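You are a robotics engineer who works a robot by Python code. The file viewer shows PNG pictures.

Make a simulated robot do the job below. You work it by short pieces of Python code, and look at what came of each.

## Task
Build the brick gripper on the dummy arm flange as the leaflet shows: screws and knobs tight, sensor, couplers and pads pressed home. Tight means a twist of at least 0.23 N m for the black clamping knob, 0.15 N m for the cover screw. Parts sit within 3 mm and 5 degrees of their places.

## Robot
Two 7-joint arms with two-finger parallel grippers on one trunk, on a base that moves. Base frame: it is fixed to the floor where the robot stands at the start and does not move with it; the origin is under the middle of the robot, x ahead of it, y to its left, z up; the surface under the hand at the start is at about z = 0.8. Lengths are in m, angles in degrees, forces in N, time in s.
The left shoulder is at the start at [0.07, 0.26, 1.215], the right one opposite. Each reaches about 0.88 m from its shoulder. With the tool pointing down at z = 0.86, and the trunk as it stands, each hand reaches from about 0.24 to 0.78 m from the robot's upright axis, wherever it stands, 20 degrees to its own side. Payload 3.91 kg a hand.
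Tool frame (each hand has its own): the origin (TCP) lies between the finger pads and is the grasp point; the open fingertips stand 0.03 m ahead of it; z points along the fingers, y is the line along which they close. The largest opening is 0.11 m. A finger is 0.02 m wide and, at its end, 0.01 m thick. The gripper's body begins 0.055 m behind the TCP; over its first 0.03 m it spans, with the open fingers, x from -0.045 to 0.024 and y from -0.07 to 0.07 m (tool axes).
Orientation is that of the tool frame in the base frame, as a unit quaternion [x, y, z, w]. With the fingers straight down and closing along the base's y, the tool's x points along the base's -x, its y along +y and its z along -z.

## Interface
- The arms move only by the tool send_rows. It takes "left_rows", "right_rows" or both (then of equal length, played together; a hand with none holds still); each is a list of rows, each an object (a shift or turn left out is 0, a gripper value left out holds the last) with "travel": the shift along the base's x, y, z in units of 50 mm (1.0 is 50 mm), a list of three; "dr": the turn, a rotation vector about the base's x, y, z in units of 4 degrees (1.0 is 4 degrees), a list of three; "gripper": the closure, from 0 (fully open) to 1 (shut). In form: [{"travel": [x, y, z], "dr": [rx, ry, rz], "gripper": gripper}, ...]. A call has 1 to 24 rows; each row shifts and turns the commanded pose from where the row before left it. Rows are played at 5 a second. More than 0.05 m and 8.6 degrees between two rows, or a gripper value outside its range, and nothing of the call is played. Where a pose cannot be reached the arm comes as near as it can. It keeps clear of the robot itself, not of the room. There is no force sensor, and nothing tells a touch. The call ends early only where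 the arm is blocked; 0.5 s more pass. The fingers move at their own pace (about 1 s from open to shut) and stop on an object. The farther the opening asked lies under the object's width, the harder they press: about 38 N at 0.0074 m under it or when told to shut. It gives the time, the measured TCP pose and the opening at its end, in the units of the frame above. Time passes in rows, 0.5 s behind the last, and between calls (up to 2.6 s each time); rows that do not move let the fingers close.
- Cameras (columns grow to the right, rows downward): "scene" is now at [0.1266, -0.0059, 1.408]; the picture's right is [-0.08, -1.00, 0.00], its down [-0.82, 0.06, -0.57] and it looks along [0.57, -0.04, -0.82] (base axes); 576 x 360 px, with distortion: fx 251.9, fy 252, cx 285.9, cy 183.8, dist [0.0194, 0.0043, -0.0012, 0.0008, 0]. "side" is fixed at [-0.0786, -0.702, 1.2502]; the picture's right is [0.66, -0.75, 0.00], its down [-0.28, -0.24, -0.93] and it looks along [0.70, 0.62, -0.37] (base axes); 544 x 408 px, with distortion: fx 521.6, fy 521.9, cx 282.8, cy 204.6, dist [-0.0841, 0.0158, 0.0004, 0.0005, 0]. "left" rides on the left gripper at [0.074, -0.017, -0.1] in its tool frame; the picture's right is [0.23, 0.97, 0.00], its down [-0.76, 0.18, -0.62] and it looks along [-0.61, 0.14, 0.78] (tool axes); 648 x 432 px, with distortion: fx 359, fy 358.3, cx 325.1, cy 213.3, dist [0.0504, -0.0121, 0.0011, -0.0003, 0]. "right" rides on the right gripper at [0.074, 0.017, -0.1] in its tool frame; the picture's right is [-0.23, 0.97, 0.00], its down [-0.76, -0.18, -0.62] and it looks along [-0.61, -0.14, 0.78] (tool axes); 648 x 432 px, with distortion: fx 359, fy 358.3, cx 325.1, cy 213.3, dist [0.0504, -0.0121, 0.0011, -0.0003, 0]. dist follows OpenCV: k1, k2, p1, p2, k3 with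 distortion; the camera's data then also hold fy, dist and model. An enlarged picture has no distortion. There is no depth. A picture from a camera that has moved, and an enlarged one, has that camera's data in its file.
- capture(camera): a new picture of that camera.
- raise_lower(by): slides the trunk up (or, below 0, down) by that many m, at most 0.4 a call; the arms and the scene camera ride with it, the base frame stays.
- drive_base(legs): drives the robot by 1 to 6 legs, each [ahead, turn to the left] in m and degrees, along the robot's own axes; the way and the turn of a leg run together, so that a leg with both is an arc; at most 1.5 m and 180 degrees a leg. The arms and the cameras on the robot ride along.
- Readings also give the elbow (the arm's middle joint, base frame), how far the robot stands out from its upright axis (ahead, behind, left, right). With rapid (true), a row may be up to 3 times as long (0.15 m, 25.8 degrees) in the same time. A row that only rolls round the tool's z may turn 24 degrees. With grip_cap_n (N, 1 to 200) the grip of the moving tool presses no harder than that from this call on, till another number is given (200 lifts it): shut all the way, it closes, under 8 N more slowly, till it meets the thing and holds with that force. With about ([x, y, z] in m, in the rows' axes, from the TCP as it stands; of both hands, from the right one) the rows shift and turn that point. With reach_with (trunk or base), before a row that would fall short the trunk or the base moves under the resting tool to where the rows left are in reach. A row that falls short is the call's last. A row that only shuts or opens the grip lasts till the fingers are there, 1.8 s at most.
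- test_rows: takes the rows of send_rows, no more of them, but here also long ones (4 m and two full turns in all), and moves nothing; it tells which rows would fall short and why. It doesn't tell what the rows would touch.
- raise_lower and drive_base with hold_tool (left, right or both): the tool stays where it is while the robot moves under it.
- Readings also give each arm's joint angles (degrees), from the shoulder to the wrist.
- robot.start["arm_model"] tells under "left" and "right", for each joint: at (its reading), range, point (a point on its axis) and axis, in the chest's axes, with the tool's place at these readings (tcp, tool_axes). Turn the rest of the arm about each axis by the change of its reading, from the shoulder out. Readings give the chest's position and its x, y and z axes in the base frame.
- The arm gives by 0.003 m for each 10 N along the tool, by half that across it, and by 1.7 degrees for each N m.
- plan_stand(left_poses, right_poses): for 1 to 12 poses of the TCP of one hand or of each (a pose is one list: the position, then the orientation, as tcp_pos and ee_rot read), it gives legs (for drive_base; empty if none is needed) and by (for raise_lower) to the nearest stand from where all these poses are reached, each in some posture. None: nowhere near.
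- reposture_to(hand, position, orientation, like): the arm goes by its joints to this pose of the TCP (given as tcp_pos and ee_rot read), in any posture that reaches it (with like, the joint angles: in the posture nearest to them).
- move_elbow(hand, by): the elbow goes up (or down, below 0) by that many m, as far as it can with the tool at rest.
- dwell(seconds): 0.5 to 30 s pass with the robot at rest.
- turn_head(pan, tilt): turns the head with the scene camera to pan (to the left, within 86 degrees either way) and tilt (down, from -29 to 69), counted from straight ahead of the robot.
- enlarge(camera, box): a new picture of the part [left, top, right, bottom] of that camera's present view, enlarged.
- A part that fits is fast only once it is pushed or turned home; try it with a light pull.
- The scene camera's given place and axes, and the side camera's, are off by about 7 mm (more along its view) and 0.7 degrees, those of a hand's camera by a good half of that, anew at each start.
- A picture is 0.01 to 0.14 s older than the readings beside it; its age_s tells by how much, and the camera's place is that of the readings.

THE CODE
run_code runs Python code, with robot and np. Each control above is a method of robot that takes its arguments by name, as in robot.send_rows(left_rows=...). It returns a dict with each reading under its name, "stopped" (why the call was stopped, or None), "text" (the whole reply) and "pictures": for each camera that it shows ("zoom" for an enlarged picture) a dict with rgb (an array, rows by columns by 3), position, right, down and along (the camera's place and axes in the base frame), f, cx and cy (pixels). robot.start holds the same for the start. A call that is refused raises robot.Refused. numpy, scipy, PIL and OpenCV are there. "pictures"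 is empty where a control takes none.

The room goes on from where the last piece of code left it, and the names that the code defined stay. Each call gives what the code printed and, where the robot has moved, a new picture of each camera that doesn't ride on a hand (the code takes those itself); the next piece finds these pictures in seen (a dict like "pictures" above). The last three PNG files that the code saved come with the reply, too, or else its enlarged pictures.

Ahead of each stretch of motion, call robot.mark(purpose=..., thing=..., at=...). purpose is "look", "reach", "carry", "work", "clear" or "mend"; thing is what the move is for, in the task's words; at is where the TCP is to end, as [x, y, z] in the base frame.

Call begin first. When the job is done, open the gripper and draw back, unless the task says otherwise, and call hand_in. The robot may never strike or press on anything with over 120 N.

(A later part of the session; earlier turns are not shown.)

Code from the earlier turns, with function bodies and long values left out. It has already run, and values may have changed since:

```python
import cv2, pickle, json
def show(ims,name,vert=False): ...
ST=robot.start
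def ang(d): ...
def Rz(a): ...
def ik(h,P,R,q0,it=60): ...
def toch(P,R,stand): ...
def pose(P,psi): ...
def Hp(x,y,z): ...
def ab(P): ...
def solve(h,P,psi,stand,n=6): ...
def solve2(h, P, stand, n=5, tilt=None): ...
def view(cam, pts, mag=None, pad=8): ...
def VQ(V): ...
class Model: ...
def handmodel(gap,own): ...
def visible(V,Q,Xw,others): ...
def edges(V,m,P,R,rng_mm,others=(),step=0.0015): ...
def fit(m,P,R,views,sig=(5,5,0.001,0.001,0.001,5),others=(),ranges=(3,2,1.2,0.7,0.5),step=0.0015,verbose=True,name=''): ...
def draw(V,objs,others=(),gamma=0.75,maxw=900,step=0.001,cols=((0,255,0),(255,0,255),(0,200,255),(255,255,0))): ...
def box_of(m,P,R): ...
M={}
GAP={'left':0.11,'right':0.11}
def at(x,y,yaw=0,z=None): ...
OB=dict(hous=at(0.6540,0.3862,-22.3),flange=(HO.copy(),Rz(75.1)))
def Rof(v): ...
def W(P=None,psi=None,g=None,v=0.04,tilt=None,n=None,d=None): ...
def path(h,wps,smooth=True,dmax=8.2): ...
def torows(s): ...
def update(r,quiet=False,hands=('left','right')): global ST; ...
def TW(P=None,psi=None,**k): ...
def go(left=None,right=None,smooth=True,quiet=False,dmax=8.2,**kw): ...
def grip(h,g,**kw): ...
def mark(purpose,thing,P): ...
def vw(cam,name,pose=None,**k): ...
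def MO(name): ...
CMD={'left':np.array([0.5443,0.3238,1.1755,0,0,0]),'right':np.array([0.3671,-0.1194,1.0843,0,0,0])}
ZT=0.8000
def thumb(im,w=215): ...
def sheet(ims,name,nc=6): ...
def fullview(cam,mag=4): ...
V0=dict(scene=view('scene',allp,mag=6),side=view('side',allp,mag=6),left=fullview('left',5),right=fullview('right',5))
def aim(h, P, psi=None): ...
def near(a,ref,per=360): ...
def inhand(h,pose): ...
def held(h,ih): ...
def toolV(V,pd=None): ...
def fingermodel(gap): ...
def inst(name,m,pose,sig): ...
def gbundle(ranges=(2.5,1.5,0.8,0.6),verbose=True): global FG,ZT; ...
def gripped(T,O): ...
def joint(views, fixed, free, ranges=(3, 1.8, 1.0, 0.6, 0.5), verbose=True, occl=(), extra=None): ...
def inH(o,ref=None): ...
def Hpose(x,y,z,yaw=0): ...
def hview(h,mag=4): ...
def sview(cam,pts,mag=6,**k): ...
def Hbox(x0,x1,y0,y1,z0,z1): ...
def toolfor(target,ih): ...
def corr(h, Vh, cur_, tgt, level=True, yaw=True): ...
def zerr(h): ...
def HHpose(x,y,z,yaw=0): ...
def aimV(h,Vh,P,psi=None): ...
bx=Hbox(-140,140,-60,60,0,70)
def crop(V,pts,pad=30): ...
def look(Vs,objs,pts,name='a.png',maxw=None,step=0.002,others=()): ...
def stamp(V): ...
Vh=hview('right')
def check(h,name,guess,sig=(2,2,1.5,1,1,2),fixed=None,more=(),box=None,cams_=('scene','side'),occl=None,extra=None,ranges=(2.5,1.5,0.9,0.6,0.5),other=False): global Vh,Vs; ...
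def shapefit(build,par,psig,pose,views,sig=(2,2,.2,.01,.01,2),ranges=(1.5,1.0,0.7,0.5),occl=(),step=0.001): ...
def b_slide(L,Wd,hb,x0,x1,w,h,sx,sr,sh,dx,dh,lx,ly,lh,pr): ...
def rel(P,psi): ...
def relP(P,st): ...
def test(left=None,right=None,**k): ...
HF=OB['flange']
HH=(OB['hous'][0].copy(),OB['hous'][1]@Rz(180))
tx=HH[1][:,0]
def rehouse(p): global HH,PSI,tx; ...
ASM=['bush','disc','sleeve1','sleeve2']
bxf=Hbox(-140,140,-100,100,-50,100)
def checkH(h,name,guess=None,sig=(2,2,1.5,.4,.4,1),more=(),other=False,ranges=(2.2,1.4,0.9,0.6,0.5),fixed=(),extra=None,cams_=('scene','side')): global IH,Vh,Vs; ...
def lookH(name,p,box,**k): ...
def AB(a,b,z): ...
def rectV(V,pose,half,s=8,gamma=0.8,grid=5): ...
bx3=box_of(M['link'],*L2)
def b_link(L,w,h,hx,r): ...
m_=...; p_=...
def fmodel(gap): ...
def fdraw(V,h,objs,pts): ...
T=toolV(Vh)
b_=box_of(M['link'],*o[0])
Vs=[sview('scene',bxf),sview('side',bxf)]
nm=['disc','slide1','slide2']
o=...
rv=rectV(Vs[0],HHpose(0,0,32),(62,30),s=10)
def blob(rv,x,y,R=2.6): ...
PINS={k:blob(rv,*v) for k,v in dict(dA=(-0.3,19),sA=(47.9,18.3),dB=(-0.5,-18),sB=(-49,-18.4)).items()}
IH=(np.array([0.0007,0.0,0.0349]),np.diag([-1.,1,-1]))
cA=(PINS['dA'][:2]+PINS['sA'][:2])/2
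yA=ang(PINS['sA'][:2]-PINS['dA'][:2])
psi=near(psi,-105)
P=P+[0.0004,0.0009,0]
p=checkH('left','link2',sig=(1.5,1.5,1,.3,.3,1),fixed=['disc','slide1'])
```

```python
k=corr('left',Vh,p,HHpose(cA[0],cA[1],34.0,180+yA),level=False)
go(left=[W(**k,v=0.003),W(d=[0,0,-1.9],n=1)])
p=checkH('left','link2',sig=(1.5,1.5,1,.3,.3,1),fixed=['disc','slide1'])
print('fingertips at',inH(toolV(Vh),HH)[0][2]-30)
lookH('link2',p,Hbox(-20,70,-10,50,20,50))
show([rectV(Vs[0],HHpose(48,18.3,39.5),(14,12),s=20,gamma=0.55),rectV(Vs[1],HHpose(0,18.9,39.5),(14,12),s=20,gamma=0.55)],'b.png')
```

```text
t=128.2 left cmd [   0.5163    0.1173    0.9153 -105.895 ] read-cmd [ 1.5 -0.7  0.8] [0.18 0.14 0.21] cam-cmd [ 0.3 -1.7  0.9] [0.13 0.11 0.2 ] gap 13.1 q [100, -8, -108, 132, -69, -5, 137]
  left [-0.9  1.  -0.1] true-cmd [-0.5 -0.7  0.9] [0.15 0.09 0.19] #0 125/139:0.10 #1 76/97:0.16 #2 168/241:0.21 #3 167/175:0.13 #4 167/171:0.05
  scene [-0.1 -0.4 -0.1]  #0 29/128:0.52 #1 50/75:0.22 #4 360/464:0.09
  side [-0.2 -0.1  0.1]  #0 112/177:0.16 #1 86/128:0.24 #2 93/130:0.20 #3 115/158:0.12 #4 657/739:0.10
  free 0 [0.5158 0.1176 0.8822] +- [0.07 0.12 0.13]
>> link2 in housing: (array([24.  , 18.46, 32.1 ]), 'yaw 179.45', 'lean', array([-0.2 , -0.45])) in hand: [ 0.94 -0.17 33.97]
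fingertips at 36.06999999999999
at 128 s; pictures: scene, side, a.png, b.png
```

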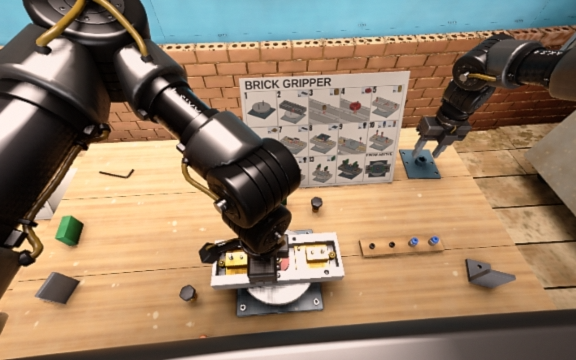

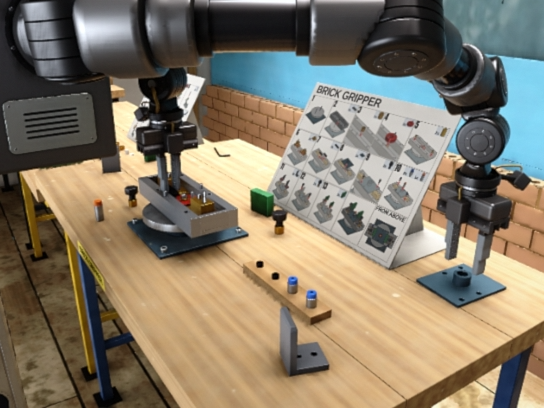

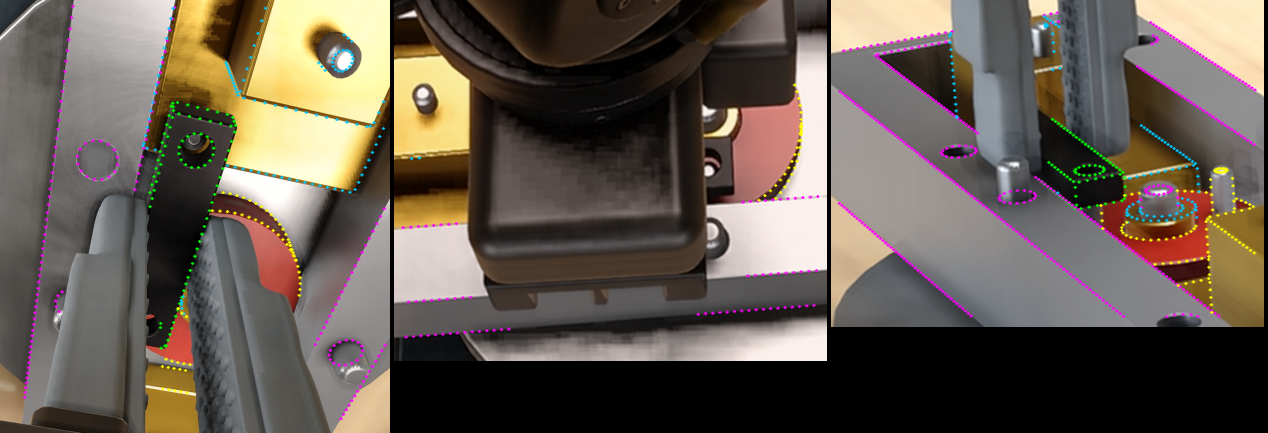

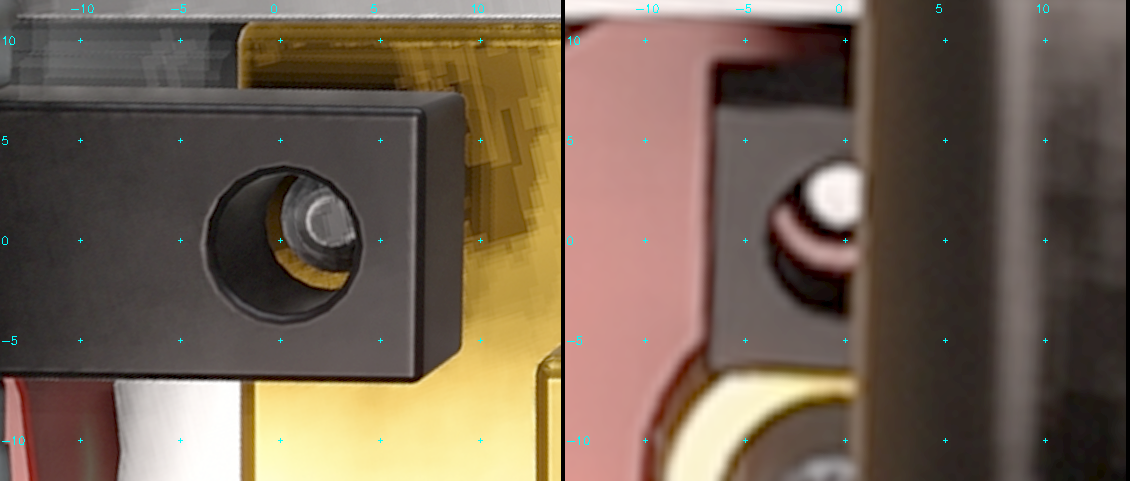

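```python
grip('left',0.020)
p=checkH('left','link2',guess=HHpose(cA[0],cA[1],20,180+yA),sig=(1.5,1.5,2,.3,.3,1),fixed=['disc','slide1'])
lookH('link2',p,Hbox(-20,70,-10,50,10,50))
```

```text
t=129.0 left cmd [   0.5163    0.1173    0.9153 -105.895 ] read-cmd [-0.4 -0.6  0.2] [0.18 0.14 0.05] cam-cmd [-0.2  0.9  1.7] [ 0.2  -0.01  0.2 ] gap 20.1 q [100, -8, -108, 132, -69, -5, 137]
  left [-1.7 -1.4 -0.8] true-cmd [-1.9 -0.6  0.9] [0.1  0.03 0.13] #0 112/127:0.08 #1 94/109:0.13 #2 218/262:0.15 #3 181/199:0.09 #4 139/142:0.05
  scene [-0.3 -0.2  0.2]  #0 8/130:0.56 #1 55/78:0.20 #3 32/34:0.03 #4 367/443:0.07
  side [-0.2 -0.1  0.1]  #0 111/177:0.17 #1 81/136:0.23 #2 133/178:0.23 #3 75/98:0.07 #4 614/720:0.10
  free 0 [0.5151 0.1176 0.8707] +- [0.06 0.07 0.11]
>> link2 in housing: (array([23.83, 19.  , 20.51]), 'yaw 179.51', 'lean', array([-0.19, -0.03])) in hand: [ 0.96  0.45 45.49]
at 129 s; pictures: scene, side, a.png
```

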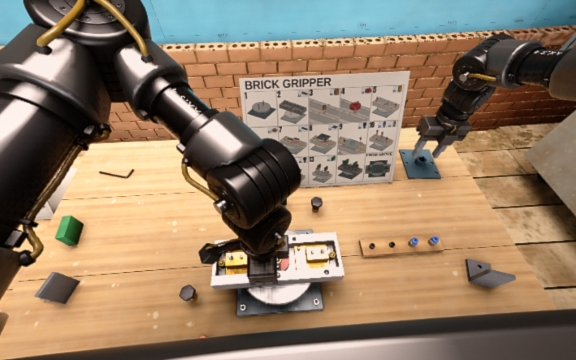

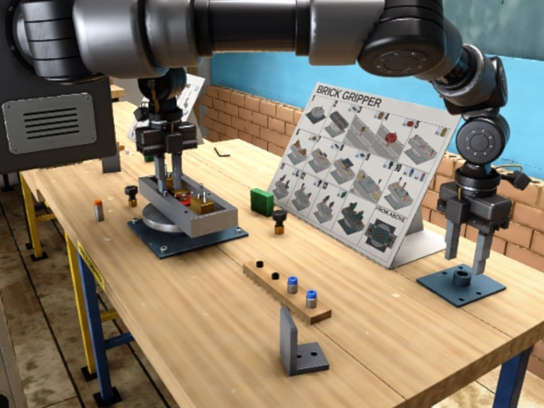

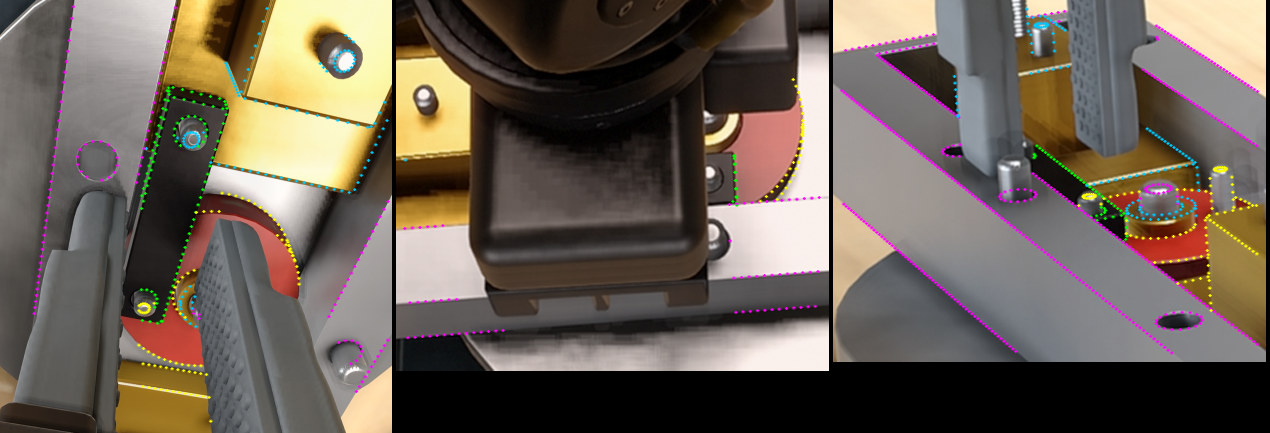

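```python
OB['link2']=p; ASM.append('link2')
L1=OB['link1']; ly=ang(L1[1][:,0])-180; print(L1[0],ly,ab(L1[0]))
wps=[W(d=[0,0,12],v=0.012),W(d=[0,0,36],v=0.028),W(AB(0.69,0.39,0.955),-150,g=0.026,v=0.04),W(L1[0]+[0,0,0.10],ly,v=0.035),W(L1[0]+[0,0,0.052],v=0.02)]
test(left=[TW(w['P'],w['psi'],d=w['d'],n=2) for w in wps]+[TW(d=[0,0,-18])])
mark('reach','link',L1[0]+[0,0,0.035])
go(left=wps)
bx3=box_of(M['link'],*L1)
o=check('left','link1',L1,sig=(2,2,.1,.01,.01,2),fixed=[MO('hous'),MO('pad2'),MO('pad1')],box=np.vstack([bx3,bx]),occl=[MO(n) for n in ASM])
look(Vs[:2],[(M['link'],o[0])],np.vstack([bx3,bx3+[0,0,0.025]]))
```

```text
[0.9001 0.1632 0.7999] -161.61505785757902 [0.8279 0.3892 0.7999]
every row is in reach
t=133.5 left cmd [   0.9001    0.1632    0.8519 -161.6151] read-cmd [ 1.  -0.   1.1] [0.11 0.02 0.03] cam-cmd [-0.7  0.7  2.2] [ 0.11 -0.01  0.03] gap 25.5 q [93, 6, -126, 56, -60, 21, -2]
  left [ 0.2 -0.6 -1. ] true-cmd [-0.5  0.1  1.2] [0.13 0.02 0.02] #3 231/292:0.09
  scene [-0.5 -0.2  0.5]  #0 685/832:0.09 #2 125/379:0.42 #3 154/248:0.18
  side [-0.3 -0.   0.1]  #0 615/823:0.10 #1 145/202:0.08 #2 237/377:0.14 #3 37/292:0.48
  free 0 [0.9007 0.1633 0.7999] +- [0.34 0.19 0.09]
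  in housing: (array([ 166.81, -341.95,  -50.23]), 'yaw -56.80', 'lean', array([0.01, 0.01]))
  in hand: [ 0.94  0.45 53.21]
at 134 s; pictures: scene, side, a.png
```

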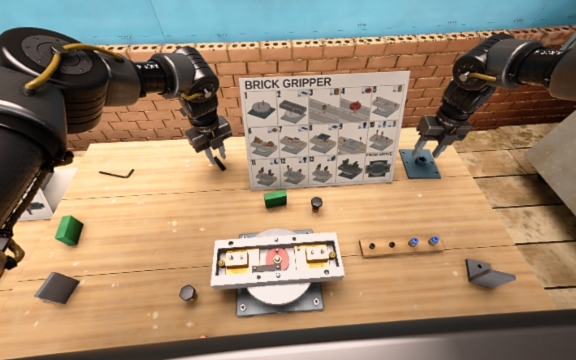

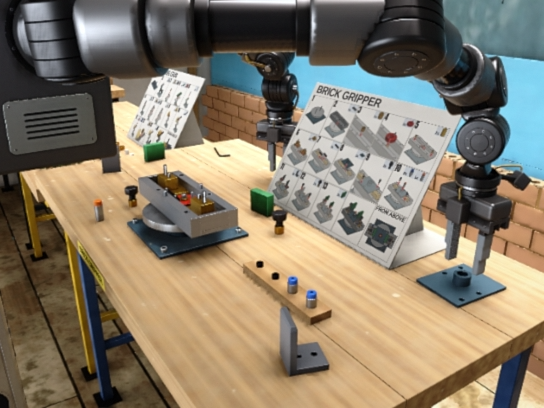

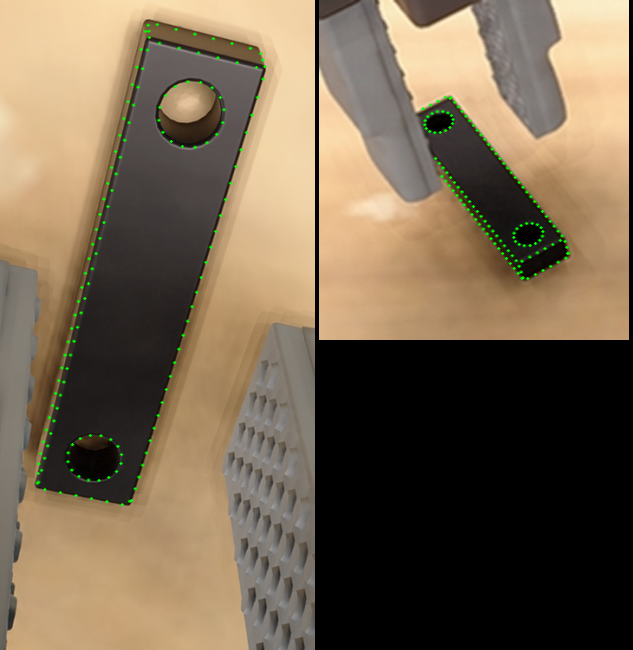

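```python
p_=o[0]
P,psi=aimV('left',Vh,p_[0]+[0,0,0.0351],ang(p_[1][:,0])-180)
go(left=[W(P,psi,v=0.008,g=0.022)])
o=check('left','link1',p_,sig=(.3,.3,.05,.01,.01,1),fixed=[MO('hous')],box=np.vstack([bx3,bx]),occl=[MO(n) for n in ASM],cams_=('scene',))
b_=box_of(M['link'],*o[0]); show([fdraw(V,'left',[(M['link'],o[0])],np.vstack([b_,b_+[0,0,0.015]])) for V in Vs[:2]],'a.png')
```

```text
t=134.8 left cmd [   0.9012    0.1632    0.8338 -161.6862] read-cmd [ 0.3 -0.4 -0.2] [ 0.21  0.15 -0.01] cam-cmd [-0.1  0.2  1. ] [ 0.25 -0.05  0.07] gap 24.6 q [90, 4, -127, 53, -59, 21, -3]
  left [ 0.1 -0.1 -1. ] true-cmd [0.  0.  0.1] [0.23 0.09 0.03] #1 219/272:0.11
  scene [-0.4 -0.2  0.4]  #0 686/832:0.09 #1 147/235:0.21
  free 0 [0.9006 0.1631 0.7999] +- [0.24 0.21 0.05]
  in housing: (array([ 166.68, -341.91,  -50.23]), 'yaw -57.08', 'lean', array([0.01, 0.01]))
  in hand: [-0.6   0.04 33.94]
at 135 s; pictures: scene, side, a.png
```

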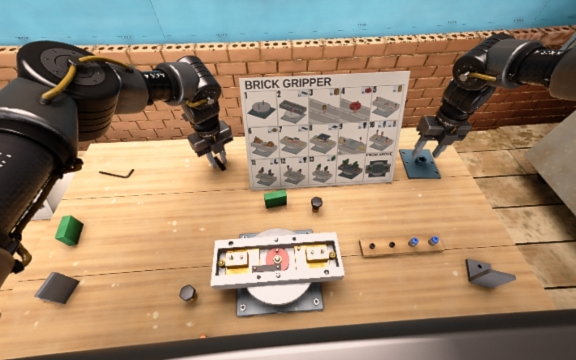

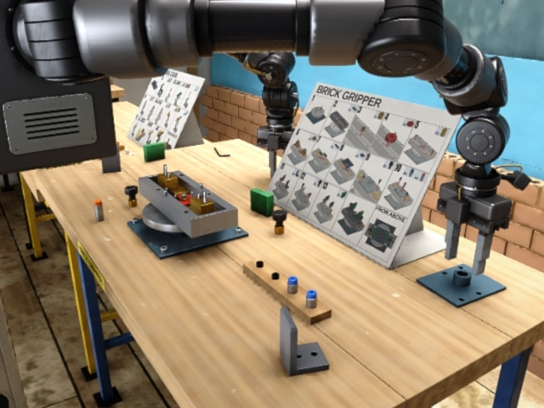

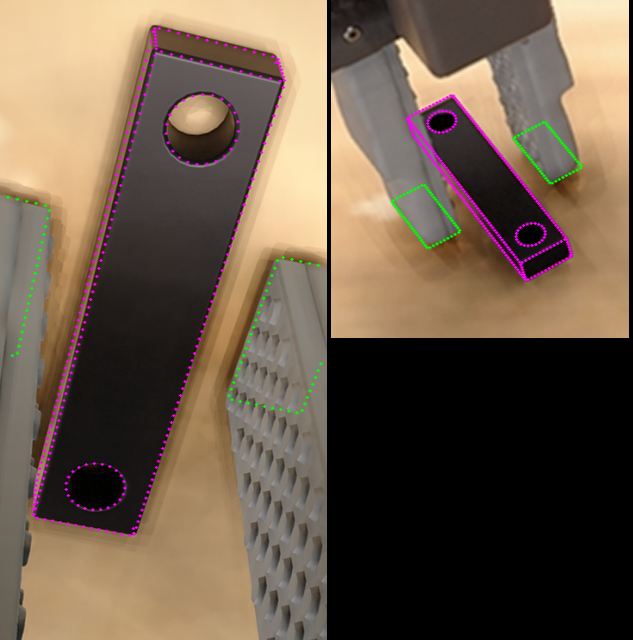

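```python
go(left=[W(d=[0,0,1.0],n=1)],smooth=False,quiet=True)
grip('left',0.0,grip_cap_n=16)
Vs=[sview('scene',bxf),sview('side',bxf)]
o2=joint(Vs,[MO('flange')],[(M['hous'],OB['hous'],(.5,.5,.15,.03,.03,.4))]+[(M[n.rstrip('12')],OB[n],(.7,.7,.15,.01,.01,1)) for n in nm],ranges=(1.5,1,0.6,0.5),occl=[MO('link2')])
rehouse(o2[0])
for n,p in zip(nm,o2[1:]): OB[n]=p; print(n,inH(p,HH))
rv=rectV(Vs[0],HHpose(0,0,32),(62,30),s=10)
PINS={k:blob(rv,*v[:2]) for k,v in PINS.items()}; print(PINS); show([rv],'b.png')
IH=(np.array([-0.0006,0.0,0.0346]),np.diag([-1.,1,-1]))
cB=(PINS['dB'][:2]+PINS['sB'][:2])/2; yB=ang(PINS['dB'][:2]-PINS['sB'][:2])
P,psi=toolfor(HHpose(cB[0],cB[1],37.5,180+yB),IH); psi=near(psi,-105); P=P+[0.0005,0.0007,-0.0005]; print(P,psi)
mark('carry','link',P-[0,0,0.006])
go(left=[W(d=[0,0,12],v=0.012),W(L1[0]+[-0.01,0.005,0.11],v=0.035),W(AB(0.68,0.37,0.965),-148,v=0.035),W(P+[0,0,0.045],psi,v=0.04),W(P,v=0.015)])
p=checkH('left','link1',sig=(1.5,1.5,1,.3,.3,1),fixed=['disc','slide2'])
lookH('link1',p,Hbox(-70,20,-50,10,20,60))
```

```text
t=136.6 left cmd [   0.9012    0.1632    0.8348 -161.6862] read-cmd [-0.2  0.5  0.7] [ 0.21  0.15 -0.01] cam-cmd [0.1 0.5 1.1] [0.17 0.09 0.05] gap 13.1 q [90, 4, -127, 53, -59, 22, -3]
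  scene [-0.4 -0.3  0.6]  #0 110/226:0.31 #1 687/855:0.11 #2 205/296:0.14 #3 255/515:0.30 #4 306/559:0.27
  side [-0.2 -0.1  0.1]  #0 103/177:0.22 #1 682/808:0.10 #2 90/152:0.26 #3 254/423:0.25 #4 222/301:0.12
  free 0 [0.5276 0.0895 0.8501] +- [0.12 0.16 0.1 ]
disc (array([-0.14,  0.73,  7.91]), 'yaw 179.68', 'lean', array([0.36, 0.13]))
slide1 (array([75.14,  0.28,  8.12]), 'yaw 179.80', 'lean', array([-0.01,  0.  ]))
slide2 (array([-76.1 ,   0.72,   8.26]), 'yaw -0.18', 'lean', array([-0.,  0.]))
{'dA': array([ 0.03, 18.97,  1.44]), 'sA': array([48.23, 18.25,  1.44]), 'dB': array([ -0.21, -17.91,   1.5 ]), 'sB': array([-48.84, -18.59,   1.45])}
[0.5396 0.0624 0.9217] -104.04875485538018
t=140.9 left cmd [   0.5396    0.0624    0.9217 -104.0488] read-cmd [ 0.5 -0.1  0.3] [ 0.34  0.12 -0.01] cam-cmd [ 1.4  0.  -0.6] [0.43 0.01 0.18] gap 13.1 q [102, -11, -108, 119, -68, 1, 129]
  left [-2.  -0.7  0.4] true-cmd [-0.6 -0.7 -0.2] [ 0.4  -0.02 -0.01] #0 107/127:0.10 #1 140/156:0.10 #2 149/185:0.05 #3 156/159:0.10 #4 167/173:0.14
  scene [-0.5 -0.5  1. ]  #0 45/131:0.40 #1 93/139:0.20 #2 178/347:0.28 #3 52/58:0.07 #4 491/622:0.10
  side [-0.3 -0.2  0.1]  #0 102/155:0.17 #1 73/115:0.24 #2 224/302:0.13 #3 68/87:0.13 #4 609/719:0.09
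  free 0 [0.5388 0.0614 0.8866] +- [0.07 0.08 0.12]
>> link1 in housing: (array([-24.3 , -18.3 ,  36.39]), 'yaw -178.96', 'lean', array([-0.62, -0.23])) in hand: [-0.65 -0.11 34.88]
at 141 s; pictures: scene, side, b.png, a.png
```

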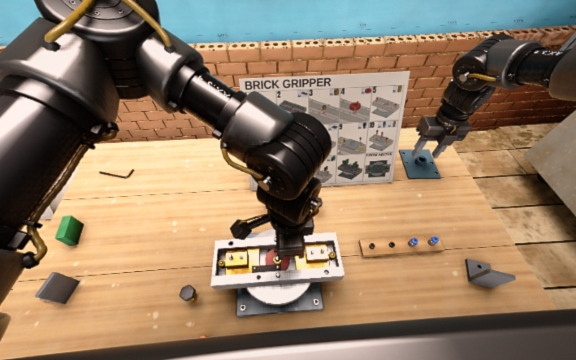

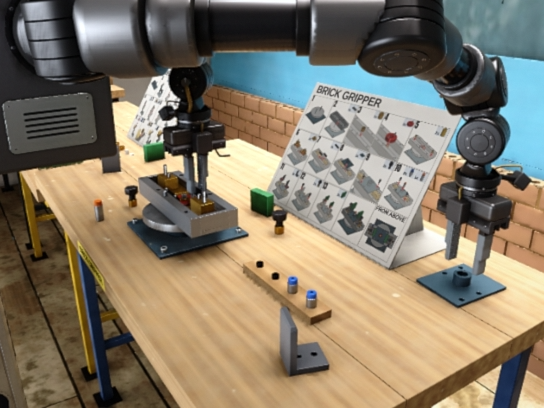

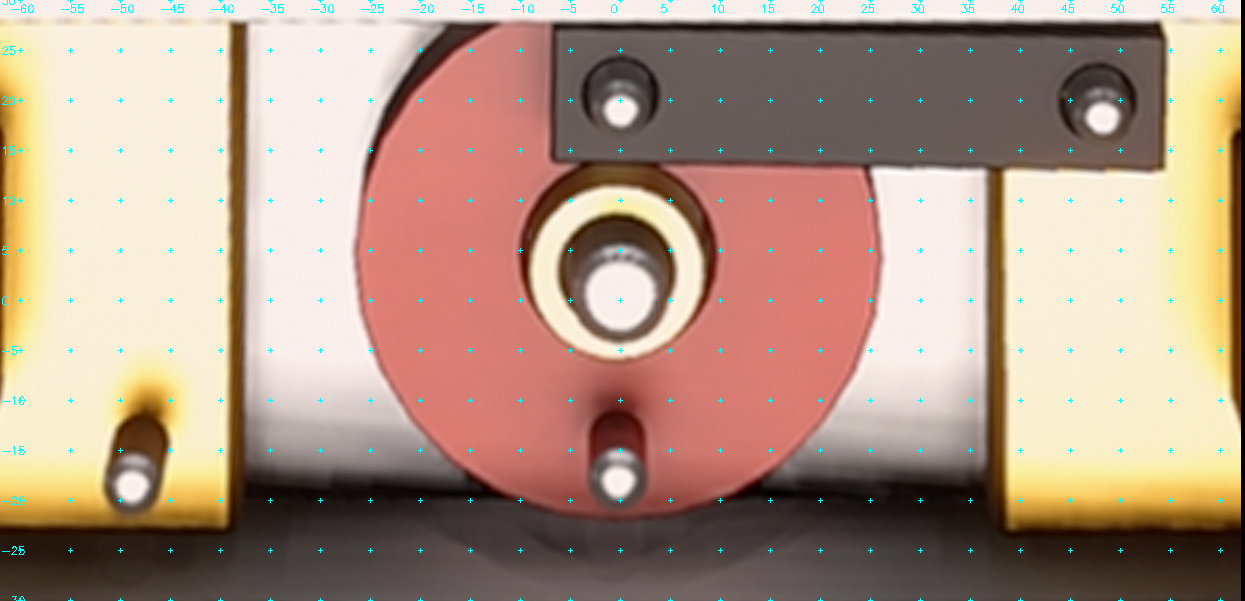

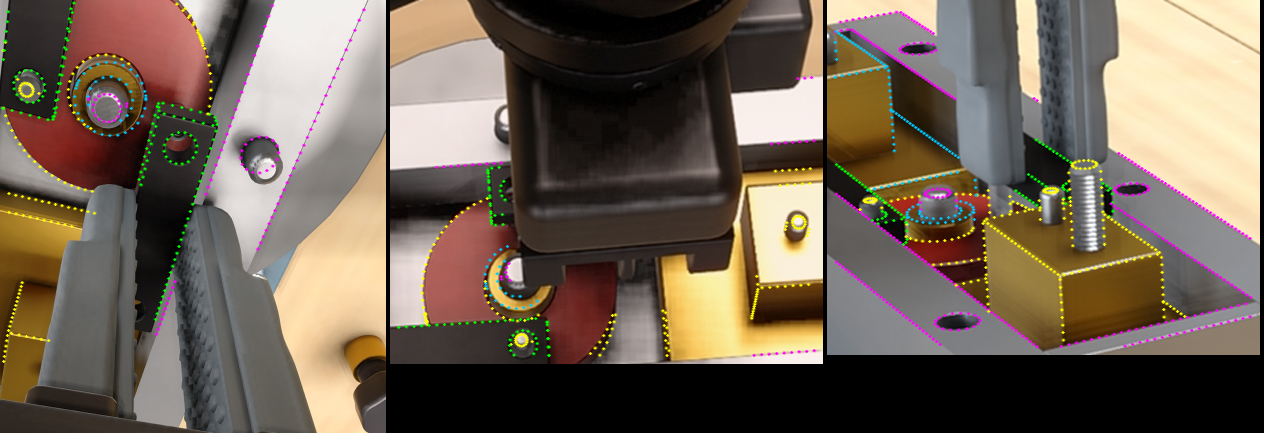

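```python
k=corr('left',Vh,p,HHpose(cB[0],cB[1],33.2,180+yB),level=False)
go(left=[W(**k,v=0.003),W(d=[0,0,-1.9],n=1)])
p=checkH('left','link1',sig=(1.5,1.5,1,.3,.3,1),fixed=['disc','slide2'])
print('fingertips at',inH(toolV(Vh),HH)[0][2]-30)
show([rectV(Vs[0],HHpose(-0.2,-17.9,38.8),(14,12),s=20,gamma=0.55),rectV(Vs[0],HHpose(-48.8,-18.6,38.8),(14,12),s=20,gamma=0.5)],'b.png')
```

```text
t=142.2 left cmd [   0.5395    0.0622    0.9166 -104.2911] read-cmd [ 0.5 -0.   0.5] [0.34 0.12 0.23] cam-cmd [ 0.4 -0.9  0.9] [ 0.36 -0.03  0.37] gap 13.1 q [101, -11, -108, 119, -67, 0, 129]
  left [-1.5  0.   0. ] true-cmd [-1.1 -0.9  0.9] [ 0.35 -0.1   0.18] #0 99/126:0.13 #1 140/161:0.10 #2 143/177:0.06 #3 158/165:0.15 #4 163/175:0.11
  scene [-0.8 -0.3  1.2]  #0 51/131:0.39 #1 93/138:0.19 #2 167/339:0.31 #3 53/63:0.13 #4 497/623:0.07
  side [-0.3  0.   0. ]  #0 98/155:0.14 #1 45/93:0.31 #2 220/302:0.14 #3 40/52:0.19 #4 603/723:0.12
  free 0 [0.5382 0.0609 0.8824] +- [0.07 0.08 0.12]
>> link1 in housing: (array([-24.93, -18.14,  32.11]), 'yaw -178.84', 'lean', array([-0.84, -0.39])) in hand: [-0.7  -0.11 35.09]
fingertips at 37.2
at 142 s; pictures: scene, side, b.png
```

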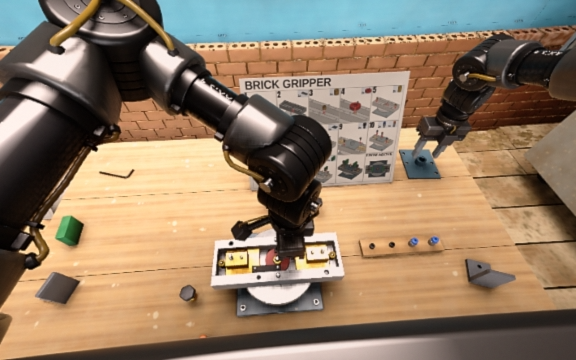

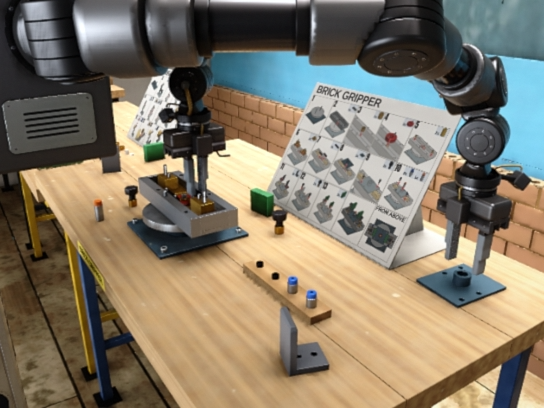

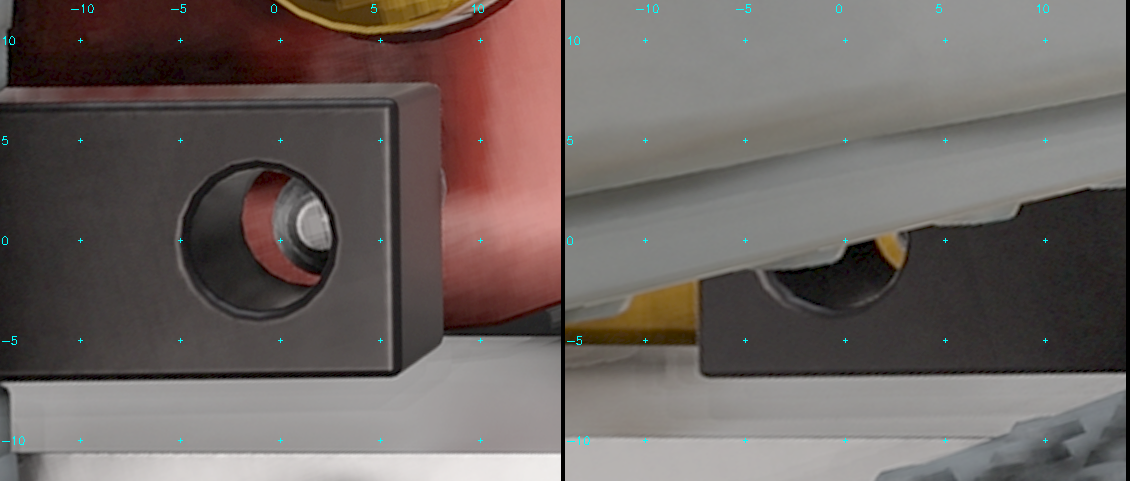

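```python
go(left=[W(d=np.r_[0,0,-1.2]+tx*0.35,n=1)],smooth=False)
p=checkH('left','link1',sig=(1.5,1.5,1,.3,.3,1),fixed=['disc','slide2'])
a_=rectV(Vs[0],HHpose(-0.2,-17.9,38.8),(14,12),s=20,gamma=0.55)
e=inH(p,HH)[0]
if abs(e[0]-cB[0])<0.7 and abs(e[1]-cB[1])<0.7:
    grip('left',0.020)
    p=checkH('left','link1',guess=HHpose(cB[0],cB[1],20.5,180+yB),sig=(1.5,1.5,2,.3,.3,1),fixed=['disc','slide2'])
show([a_],'b.png'); lookH('link1',p,Hbox(-70,20,-50,10,10,50))
```

```text
t=142.7 left cmd [   0.5396    0.0626    0.9154 -104.2911] read-cmd [ 0.7 -1.1  0.5] [0.41 0.03 0.32] cam-cmd [ 1.4 -0.7  2. ] [ 0.32 -0.06  0.27] gap 13.1 q [101, -11, -108, 119, -67, 0, 129]
  left [-2.7  0.1 -0.6] true-cmd [-1.3 -0.6  1.3] [ 0.31 -0.26  0.15] #0 95/126:0.14 #1 145/163:0.13 #2 146/181:0.10 #3 144/158:0.12 #4 166/172:0.11
  scene [-0.8 -0.3  1.2]  #0 85/131:0.22 #1 94/140:0.16 #2 134/346:0.34 #3 56/63:0.12 #4 503/622:0.07
  side [-0.4  0.2 -0. ]  #0 75/154:0.30 #1 45/95:0.31 #2 206/302:0.19 #3 29/55:0.19 #4 593/726:0.13
  free 0 [0.5382 0.0616 0.8816] +- [0.07 0.08 0.13]
>> link1 in housing: (array([-24.25, -18.24,  31.17]), 'yaw -178.77', 'lean', array([-0.93, -0.58])) in hand: [-0.6  -0.13 35.17]
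t=143.3 left cmd [   0.5396    0.0626    0.9154 -104.2911] read-cmd [ 1.5 -0.6  1.3] [ 0.32 -0.04  0.39] cam-cmd [1.5 0.4 1.6] [ 0.27 -0.09  0.46] gap 20.2 q [101, -11, -108, 119, -67, 0, 129]
  left [-2.2 -0.9 -0.2] true-cmd [-0.6 -0.4  1.4] [ 0.25 -0.41  0.14] #0 91/124:0.15 #1 122/189:0.22 #2 140/191:0.21 #3 153/186:0.14 #4 174/191:0.09
  scene [-0.8 -0.2  0.7]  #0 85/131:0.16 #1 86/136:0.17 #2 123/348:0.35 #3 46/53:0.09 #4 485/621:0.10
  side [-0.4  0.3  0. ]  #0 51/156:0.47 #1 45/81:0.26 #2 201/301:0.19 #3 16/26:0.11 #4 605/725:0.09
  free 0 [0.5386 0.0616 0.8709] +- [0.08 0.07 0.15]
>> link1 in housing: (array([-24.38, -18.77,  20.39]), 'yaw -178.39', 'lean', array([ 0.01, -0.1 ])) in hand: [-0.92 -0.48 45.96]
at 143 s; pictures: scene, side, b.png, a.png
```

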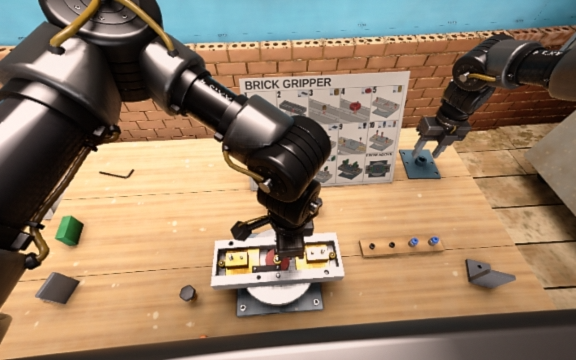

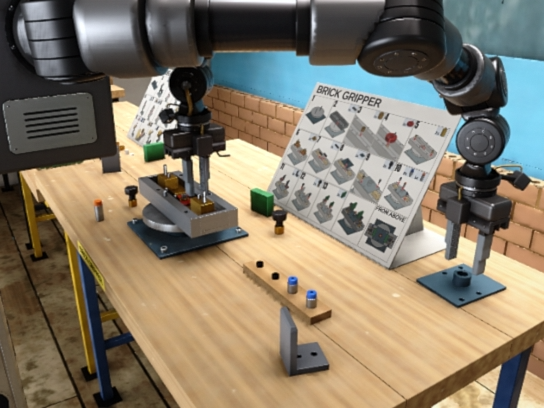

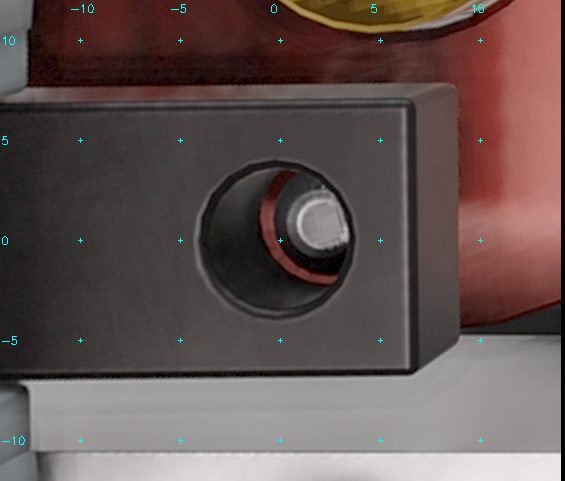

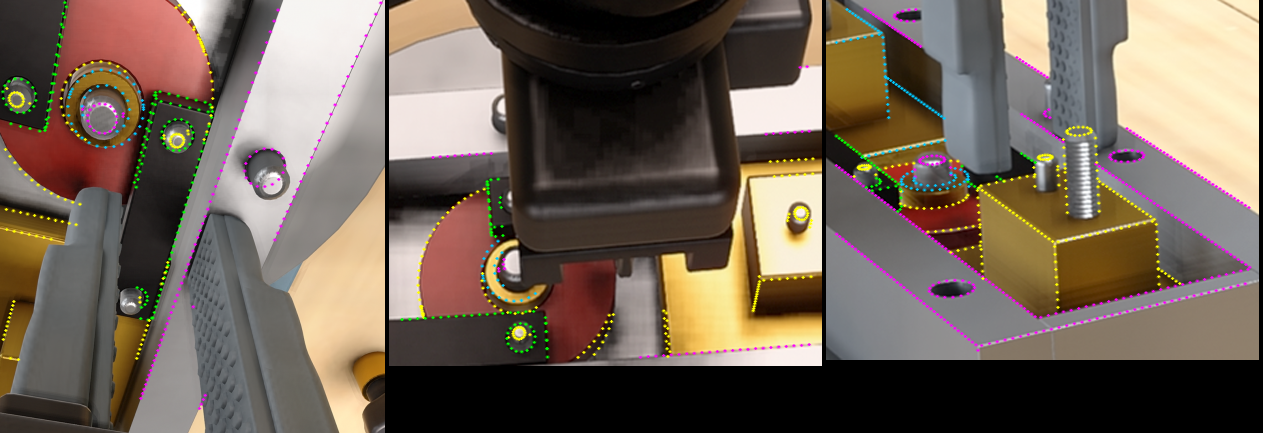

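```python
OB['link1']=p; ASM.append('link1')
cv=OB['cover']; bx3=box_of(M['cover'],*cv)
o=check('right','cover',cv,sig=(2,2,.1,.01,.01,2),fixed=[MO('coupler2'),MO('coupler1'),MO('jaw1')],box=np.vstack([bx3,box_of(M['jaw'],*OB['jaw1']),box_of(M['coupler'],*OB['coupler1'])]),occl=[])
def b_cover(L,w,t,R,H,r,hr):
    m=Model().B(-L,L,-w,w,0,t).C(0,0,R,t,H,'ts').O(0,0,H,r)
    for x,y in[(0,38.5),(0,-38.5),(40,38.5),(-40,-38.5)]: m.O(x,y,t,hr)
    return m
CP,m_,p_=shapefit(b_cover,dict(L=57.5,w=48,t=5.8,R=15,H=22,r=9.7,hr=4.7),{},(np.r_[o[0][0][:2],ZT],o[0][1]),Vs+[V0['side']],sig=(2,2,.1,.01,.01,2),step=0.002)
look(Vs,[(m_,p_)],bx3)
for tr in(0.12,0.17):
    print('trunk',tr); dz=np.array([0,0,-tr]); U=lambda P,psi,n=2:TW(np.array(P)+dz,psi,n=n)
    test(right=[U(cv[0]+[0,0,0.17],-199),U(AB(0.57,-0.15,1.0),-150),U(OB['screw1'][0]+[0,0,0.032],-60),U(HHpose(40,38.5,110)[0],-60),U(HHpose(40,38.5,73)[0],-60),U(HHpose(100,-38.5,110)[0],-105),U(HHpose(100,-38.5,70)[0],-105),U(OB['pad1'][0]+[0,0,0.06],-95)],
         left=[U(AB(0.55,0.5,1.05),-105),U(OB['sensor'][0]+[0,0,0.13],-195),U(OB['sensor'][0]+[0,0,0.055],-195),U(OB['knob2'][0]+[0,0,0.065],-195),U(AB(0.55,0.55,1.05),-195),U(OB['pad2'][0]+[0,0,0.06],-98)])
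```

```text
right [ 2.5 -0.8  1.2] true-cmd [ 0.2  0.4 -1.6] [ 0.18 -0.28 -0.26] #3 186/216:0.08
  scene [ 0.2 -0.  -0.2]  #0 102/131:0.12 #1 96/130:0.11 #2 340/635:0.27 #3 227/360:0.17
  side [ 0.2  0.1 -0.1]  #0 104/130:0.06 #1 104/131:0.07 #2 394/673:0.17 #3 273/377:0.07
  free 0 [ 0.6957 -0.4303  0.8001] +- [0.21 0.15 0.09]
  in housing: (array([-459.28, -297.02,  -50.58]), 'yaw -94.63', 'lean', array([-0.03,  0.01]))
  in hand: [-0.26  0.81 68.39]
  true-cmd [ 0.3  0.4 -1.5]
L=57.90(0.04), w=48.05(0.03), t=5.61(0.05), R=14.83(0.03), H=23.25(0.07), r=9.32(0.04), hr=4.70(0.03)
trunk 0.12
left hand would fall short: row 3, 4, 5, 6 (row 3: joint 3, 4 at its end (1 is at the shoulder); short by 0.078 m and 26.0 degrees; another posture of the arm reaches the last pose; with reach_with the robot looks for a place from which the rows are in reach)
trunk 0.17
every row is in reach
at 143 s; pictures: scene, side, a.png
```

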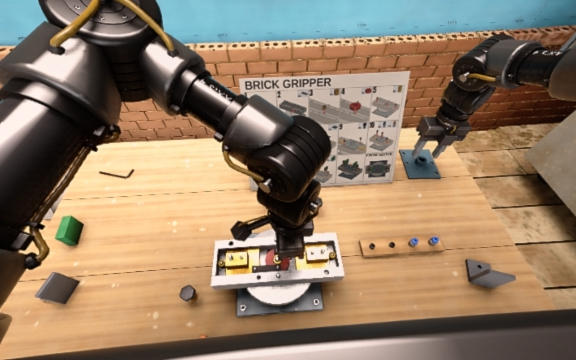

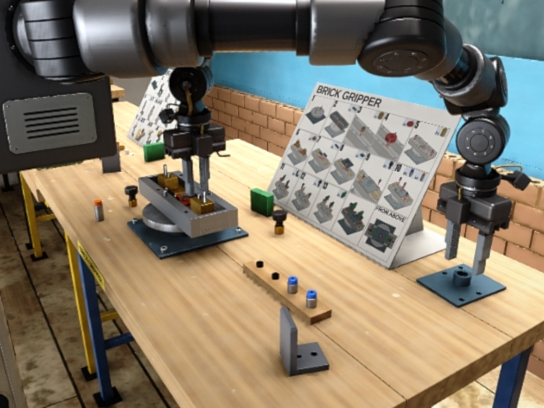

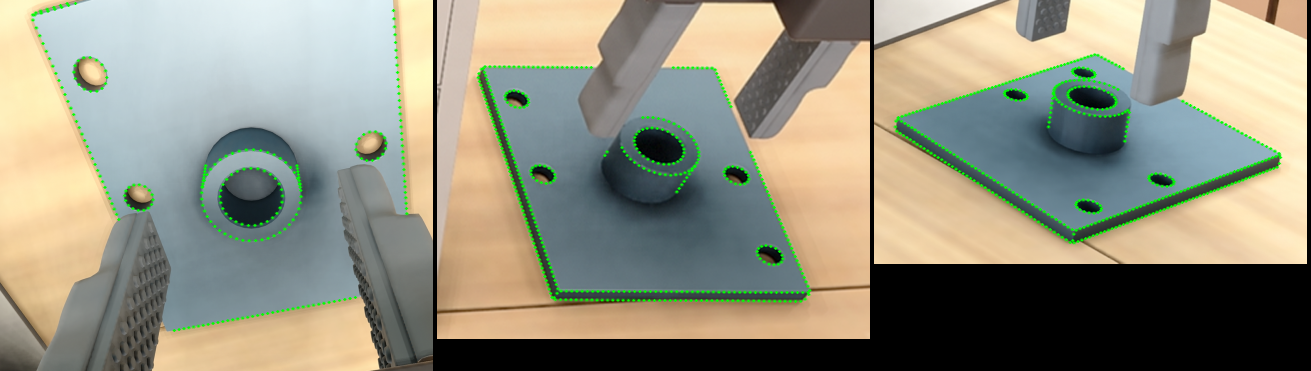

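```python
M['cover']=m_; OB['cover']=p_
mark('reach','cover',p_[0]+[0,0,0.039])
P,psi=aimV('right',Vh,p_[0]+[0,0,0.039],ang(p_[1][:,0])-180)
go(right=[W(P,psi,v=0.012)]); grip('right',0.0)
o=check('right','cover',p_,sig=(2,2,.1,.01,.01,2),fixed=[],cams_=())
T=toolV(Vh); IH=(T[1].T@(o[0][0]-T[0]),T[1].T@o[0][1]); print(IH)
z0=ST['chest position'][2]
mark('carry','cover',CMD['right'][:3]+[0,0,0.17])
r=robot.raise_lower(by=0.17); print(r['text'])
dz=r['chest position'][2]-z0
for h in CMD: CMD[h][2]+=dz
update(r)
show([draw(hview('right'),[(M['cover'],held('right',IH))],maxw=900,step=0.003)],'a.png')
```

```text
t=144.6 right cmd [   0.6956   -0.4308    0.8406 -199.2194] read-cmd [-0.2  1.7 -1.2] [ 0.19 -0.26 -0.59] cam-cmd [-1.8  2.2 -1.4] [ 0.28 -0.22 -0.46] gap 49.8 q [92, 39, -125, 62, -60, 16, -58]
t=145.6 right cmd [   0.6956   -0.4308    0.8406 -199.2194] read-cmd [-0.1  1.5 -1.3] [ 0.19 -0.26 -0.59] cam-cmd [-1.7  2.  -1.5] [ 0.24 -0.23 -0.45] gap 29.5 q [92, 39, -125, 62, -60, 16, -58]
  right [ 1.2 -0.9  0.1] true-cmd [-0.5  1.1 -1.5] [ 0.2  -0.25 -0.54] #0 213/226:0.05
  free 0 [ 0.6964 -0.4301  0.8   ] +- [0.64 0.64 0.1 ]
  in housing: (array([-458.91, -297.65,  -50.59]), 'yaw -94.64', 'lean', array([-0.03,  0.01]))
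  in hand: [ 1.19  0.15 39.07]
(array([0.0012, 0.0002, 0.0391]), array([[ 1.    , -0.0037,  0.0029],
       [-0.0036, -1.    , -0.0047],
       [ 0.0029,  0.0047, -1.    ]]))
time_s: 148.1
left_tcp_pos: [0.5416, 0.0615, 1.0856]
left_ee_rot: [0.788, 0.616, 0.002, -0.003]
left_finger_gap: 0.0201
left_joint angles: [101.7, -10.9, -108.3, 119.2, -66.8, 0.6, 129.0]
left_elbow: [0.691, 0.2124, 1.4439]
right_tcp_pos: [0.6967, -0.4295, 1.0078]
right_ee_rot: [0.985, -0.172, 0.001, -0.002]
right_finger_gap: 0.0295
right_joint angles: [92.6, 39.2, -125.8, 62.7, -59.4, 16.9, -57.5]
right_elbow: [0.4773, -0.3917, 1.3769]
trunk travel left (down, up): [-0.892, 0.048]
robot x, y, heading: [0.2333, 0.1727, -14.6]
stands out: [0.698, 0.284, 0.326, 0.56]
chest position: [0.2348, 0.1694, 1.3811]
chest axes: [[0.9676, -0.2525, -0.0007], [0.2525, 0.9676, 0.0006], [0.0006, -0.0008, 1.0]]
head pan, tilt: [-4.5, 55.2]
t=148.1 left cmd [   0.5396    0.0626    1.0828 -104.2911] read-cmd [ 2.  -1.1  2.8] [0.41 0.03 0.32] cam-cmd [ 1.3 -0.3  2.1] [ 0.41 -0.02  0.43] gap 20.1 q [102, -11, -108, 119, -67, 1, 129]
t=148.1 right cmd [   0.6956   -0.4308    1.008  -199.2194] read-cmd [ 1.1  1.3 -0.2] [ 0.21 -0.15 -0.59] cam-cmd [ 0.3  1.5 -0.3] [ 0.31 -0.25 -0.45] gap 29.5 q [93, 39, -126, 63, -59, 17, -58]
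at 148 s; pictures: scene, side, a.png
```

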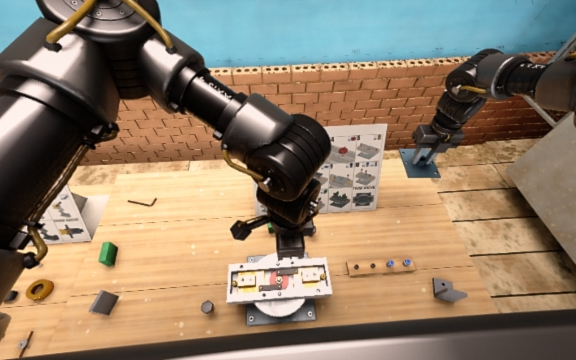

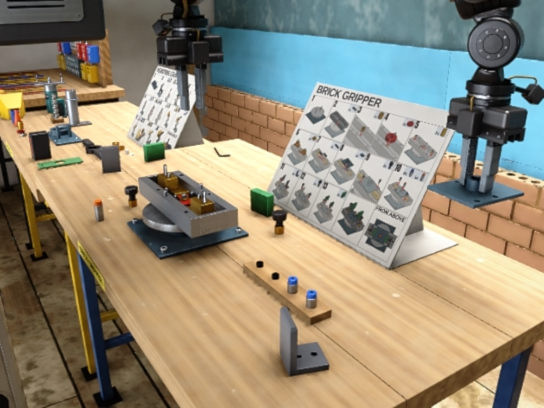

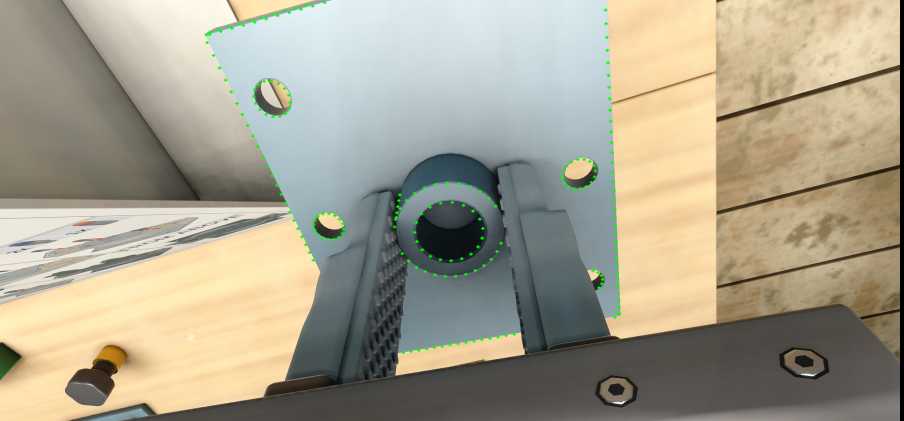

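```python
for h in CMD: CMD[h][2]+=0.0012
IHR=IH
def anchor():
    P,R=OB['hous']; rehouse((np.r_[P[:2],HF[0][2]+0.0001],Rz(ang(R[:,0]))))
anchor()
for n in ASM:
    P,R=OB[n]; z=dict(bush=8,disc=7.8,sleeve=8,slide=8.2,link=20.4)[n.rstrip('12')]; OB[n]=(np.r_[P[:2],HH[0][2]+z/1e3],Rz(ang(R[:,0])))
Vl=hview('left',5); Vs=[sview('scene',bxf),sview('side',bxf),Vl]; Vs[0]['psig']=(0.002,0.1)
nm=['disc','slide1','slide2','link1','link2','sleeve1','sleeve2','bush']
o=joint(Vs,[MO('flange')],[(M['hous'],OB['hous'],(.7,.7,.05,.01,.01,.5))]+[(M[n.rstrip('12')],OB[n],(.7,.7,1,.01,.01,1 if n[:2] in('di','li') or n[:3]=='sli' else .01)) for n in nm],ranges=(3,2,1.2,0.7,0.5))
rehouse(o[0]); print(inH(HH))
for n,p in zip(nm,o[1:]): OB[n]=p; print(n,inH(p,HH))
show([rectV(Vs[0],HHpose(0,0,30),(140,50),s=4.6,grid=0),crop(Vs[1],Hbox(-140,140,-50,50,0,70))['rgb']],'a.png',True)
show([cv2.resize(Vl['rgb'],None,fx=0.4,fy=0.4,interpolation=cv2.INTER_AREA)],'b.png')
```

```text
scene [-0.9 -0.4  1.8]  #0 43/201:0.44 #1 580/776:0.14 #2 120/209:0.23 #3 204/522:0.40 #4 240/530:0.35 #5 133/294:0.30 #6 107/278:0.33 #7 86/123:0.18 #8 87/120:0.12 #9 58/92:0.23
  side [-0.1 -0.2 -0. ]  #0 110/177:0.22 #1 703/805:0.11 #2 81/109:0.20 #3 247/419:0.26 #4 207/302:0.12 #5 50/91:0.10 #6 82/107:0.07 #9 47/78:0.22
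  left [-1.1 -0.5  0.9] true-cmd [ 0.2 -0.8  1.8] [ 0.33 -0.11  0.25] #0 100/120:0.20 #1 226/274:0.09 #2 89/96:0.07 #4 361/494:0.15 #5 161/227:0.15 #7 15/26:0.05 #9 26/29:0.04
  free 0 [0.5275 0.0895 0.8499] +- [0.08 0.11 0.05]
(array([-0.57, -0.27,  0.11]), 'yaw -0.01', 'lean', array([-0., -0.]))
disc (array([0.03, 0.38, 7.69]), 'yaw 179.73', 'lean', array([-0.,  0.]))
slide1 (array([75.37,  0.15,  8.04]), 'yaw 179.91', 'lean', array([-0.,  0.]))
slide2 (array([-76.02,   0.45,   8.22]), 'yaw -0.21', 'lean', array([-0., -0.]))
link1 (array([-24.49, -18.53,  20.52]), 'yaw -178.94', 'lean', array([-0.,  0.]))
link2 (array([24.01, 19.01, 20.53]), 'yaw 179.07', 'lean', array([-0.,  0.]))
sleeve1 (array([-120.49,   -0.38,    8.12]), 'yaw -0.05', 'lean', array([-0.,  0.]))
sleeve2 (array([119.97,   0.33,   8.03]), 'yaw -0.03', 'lean', array([-0.,  0.]))
bush (array([-0.1 ,  0.16,  7.53]), 'yaw -74.97', 'lean', array([-0.,  0.]))
at 148 s; pictures: a.png, b.png
```

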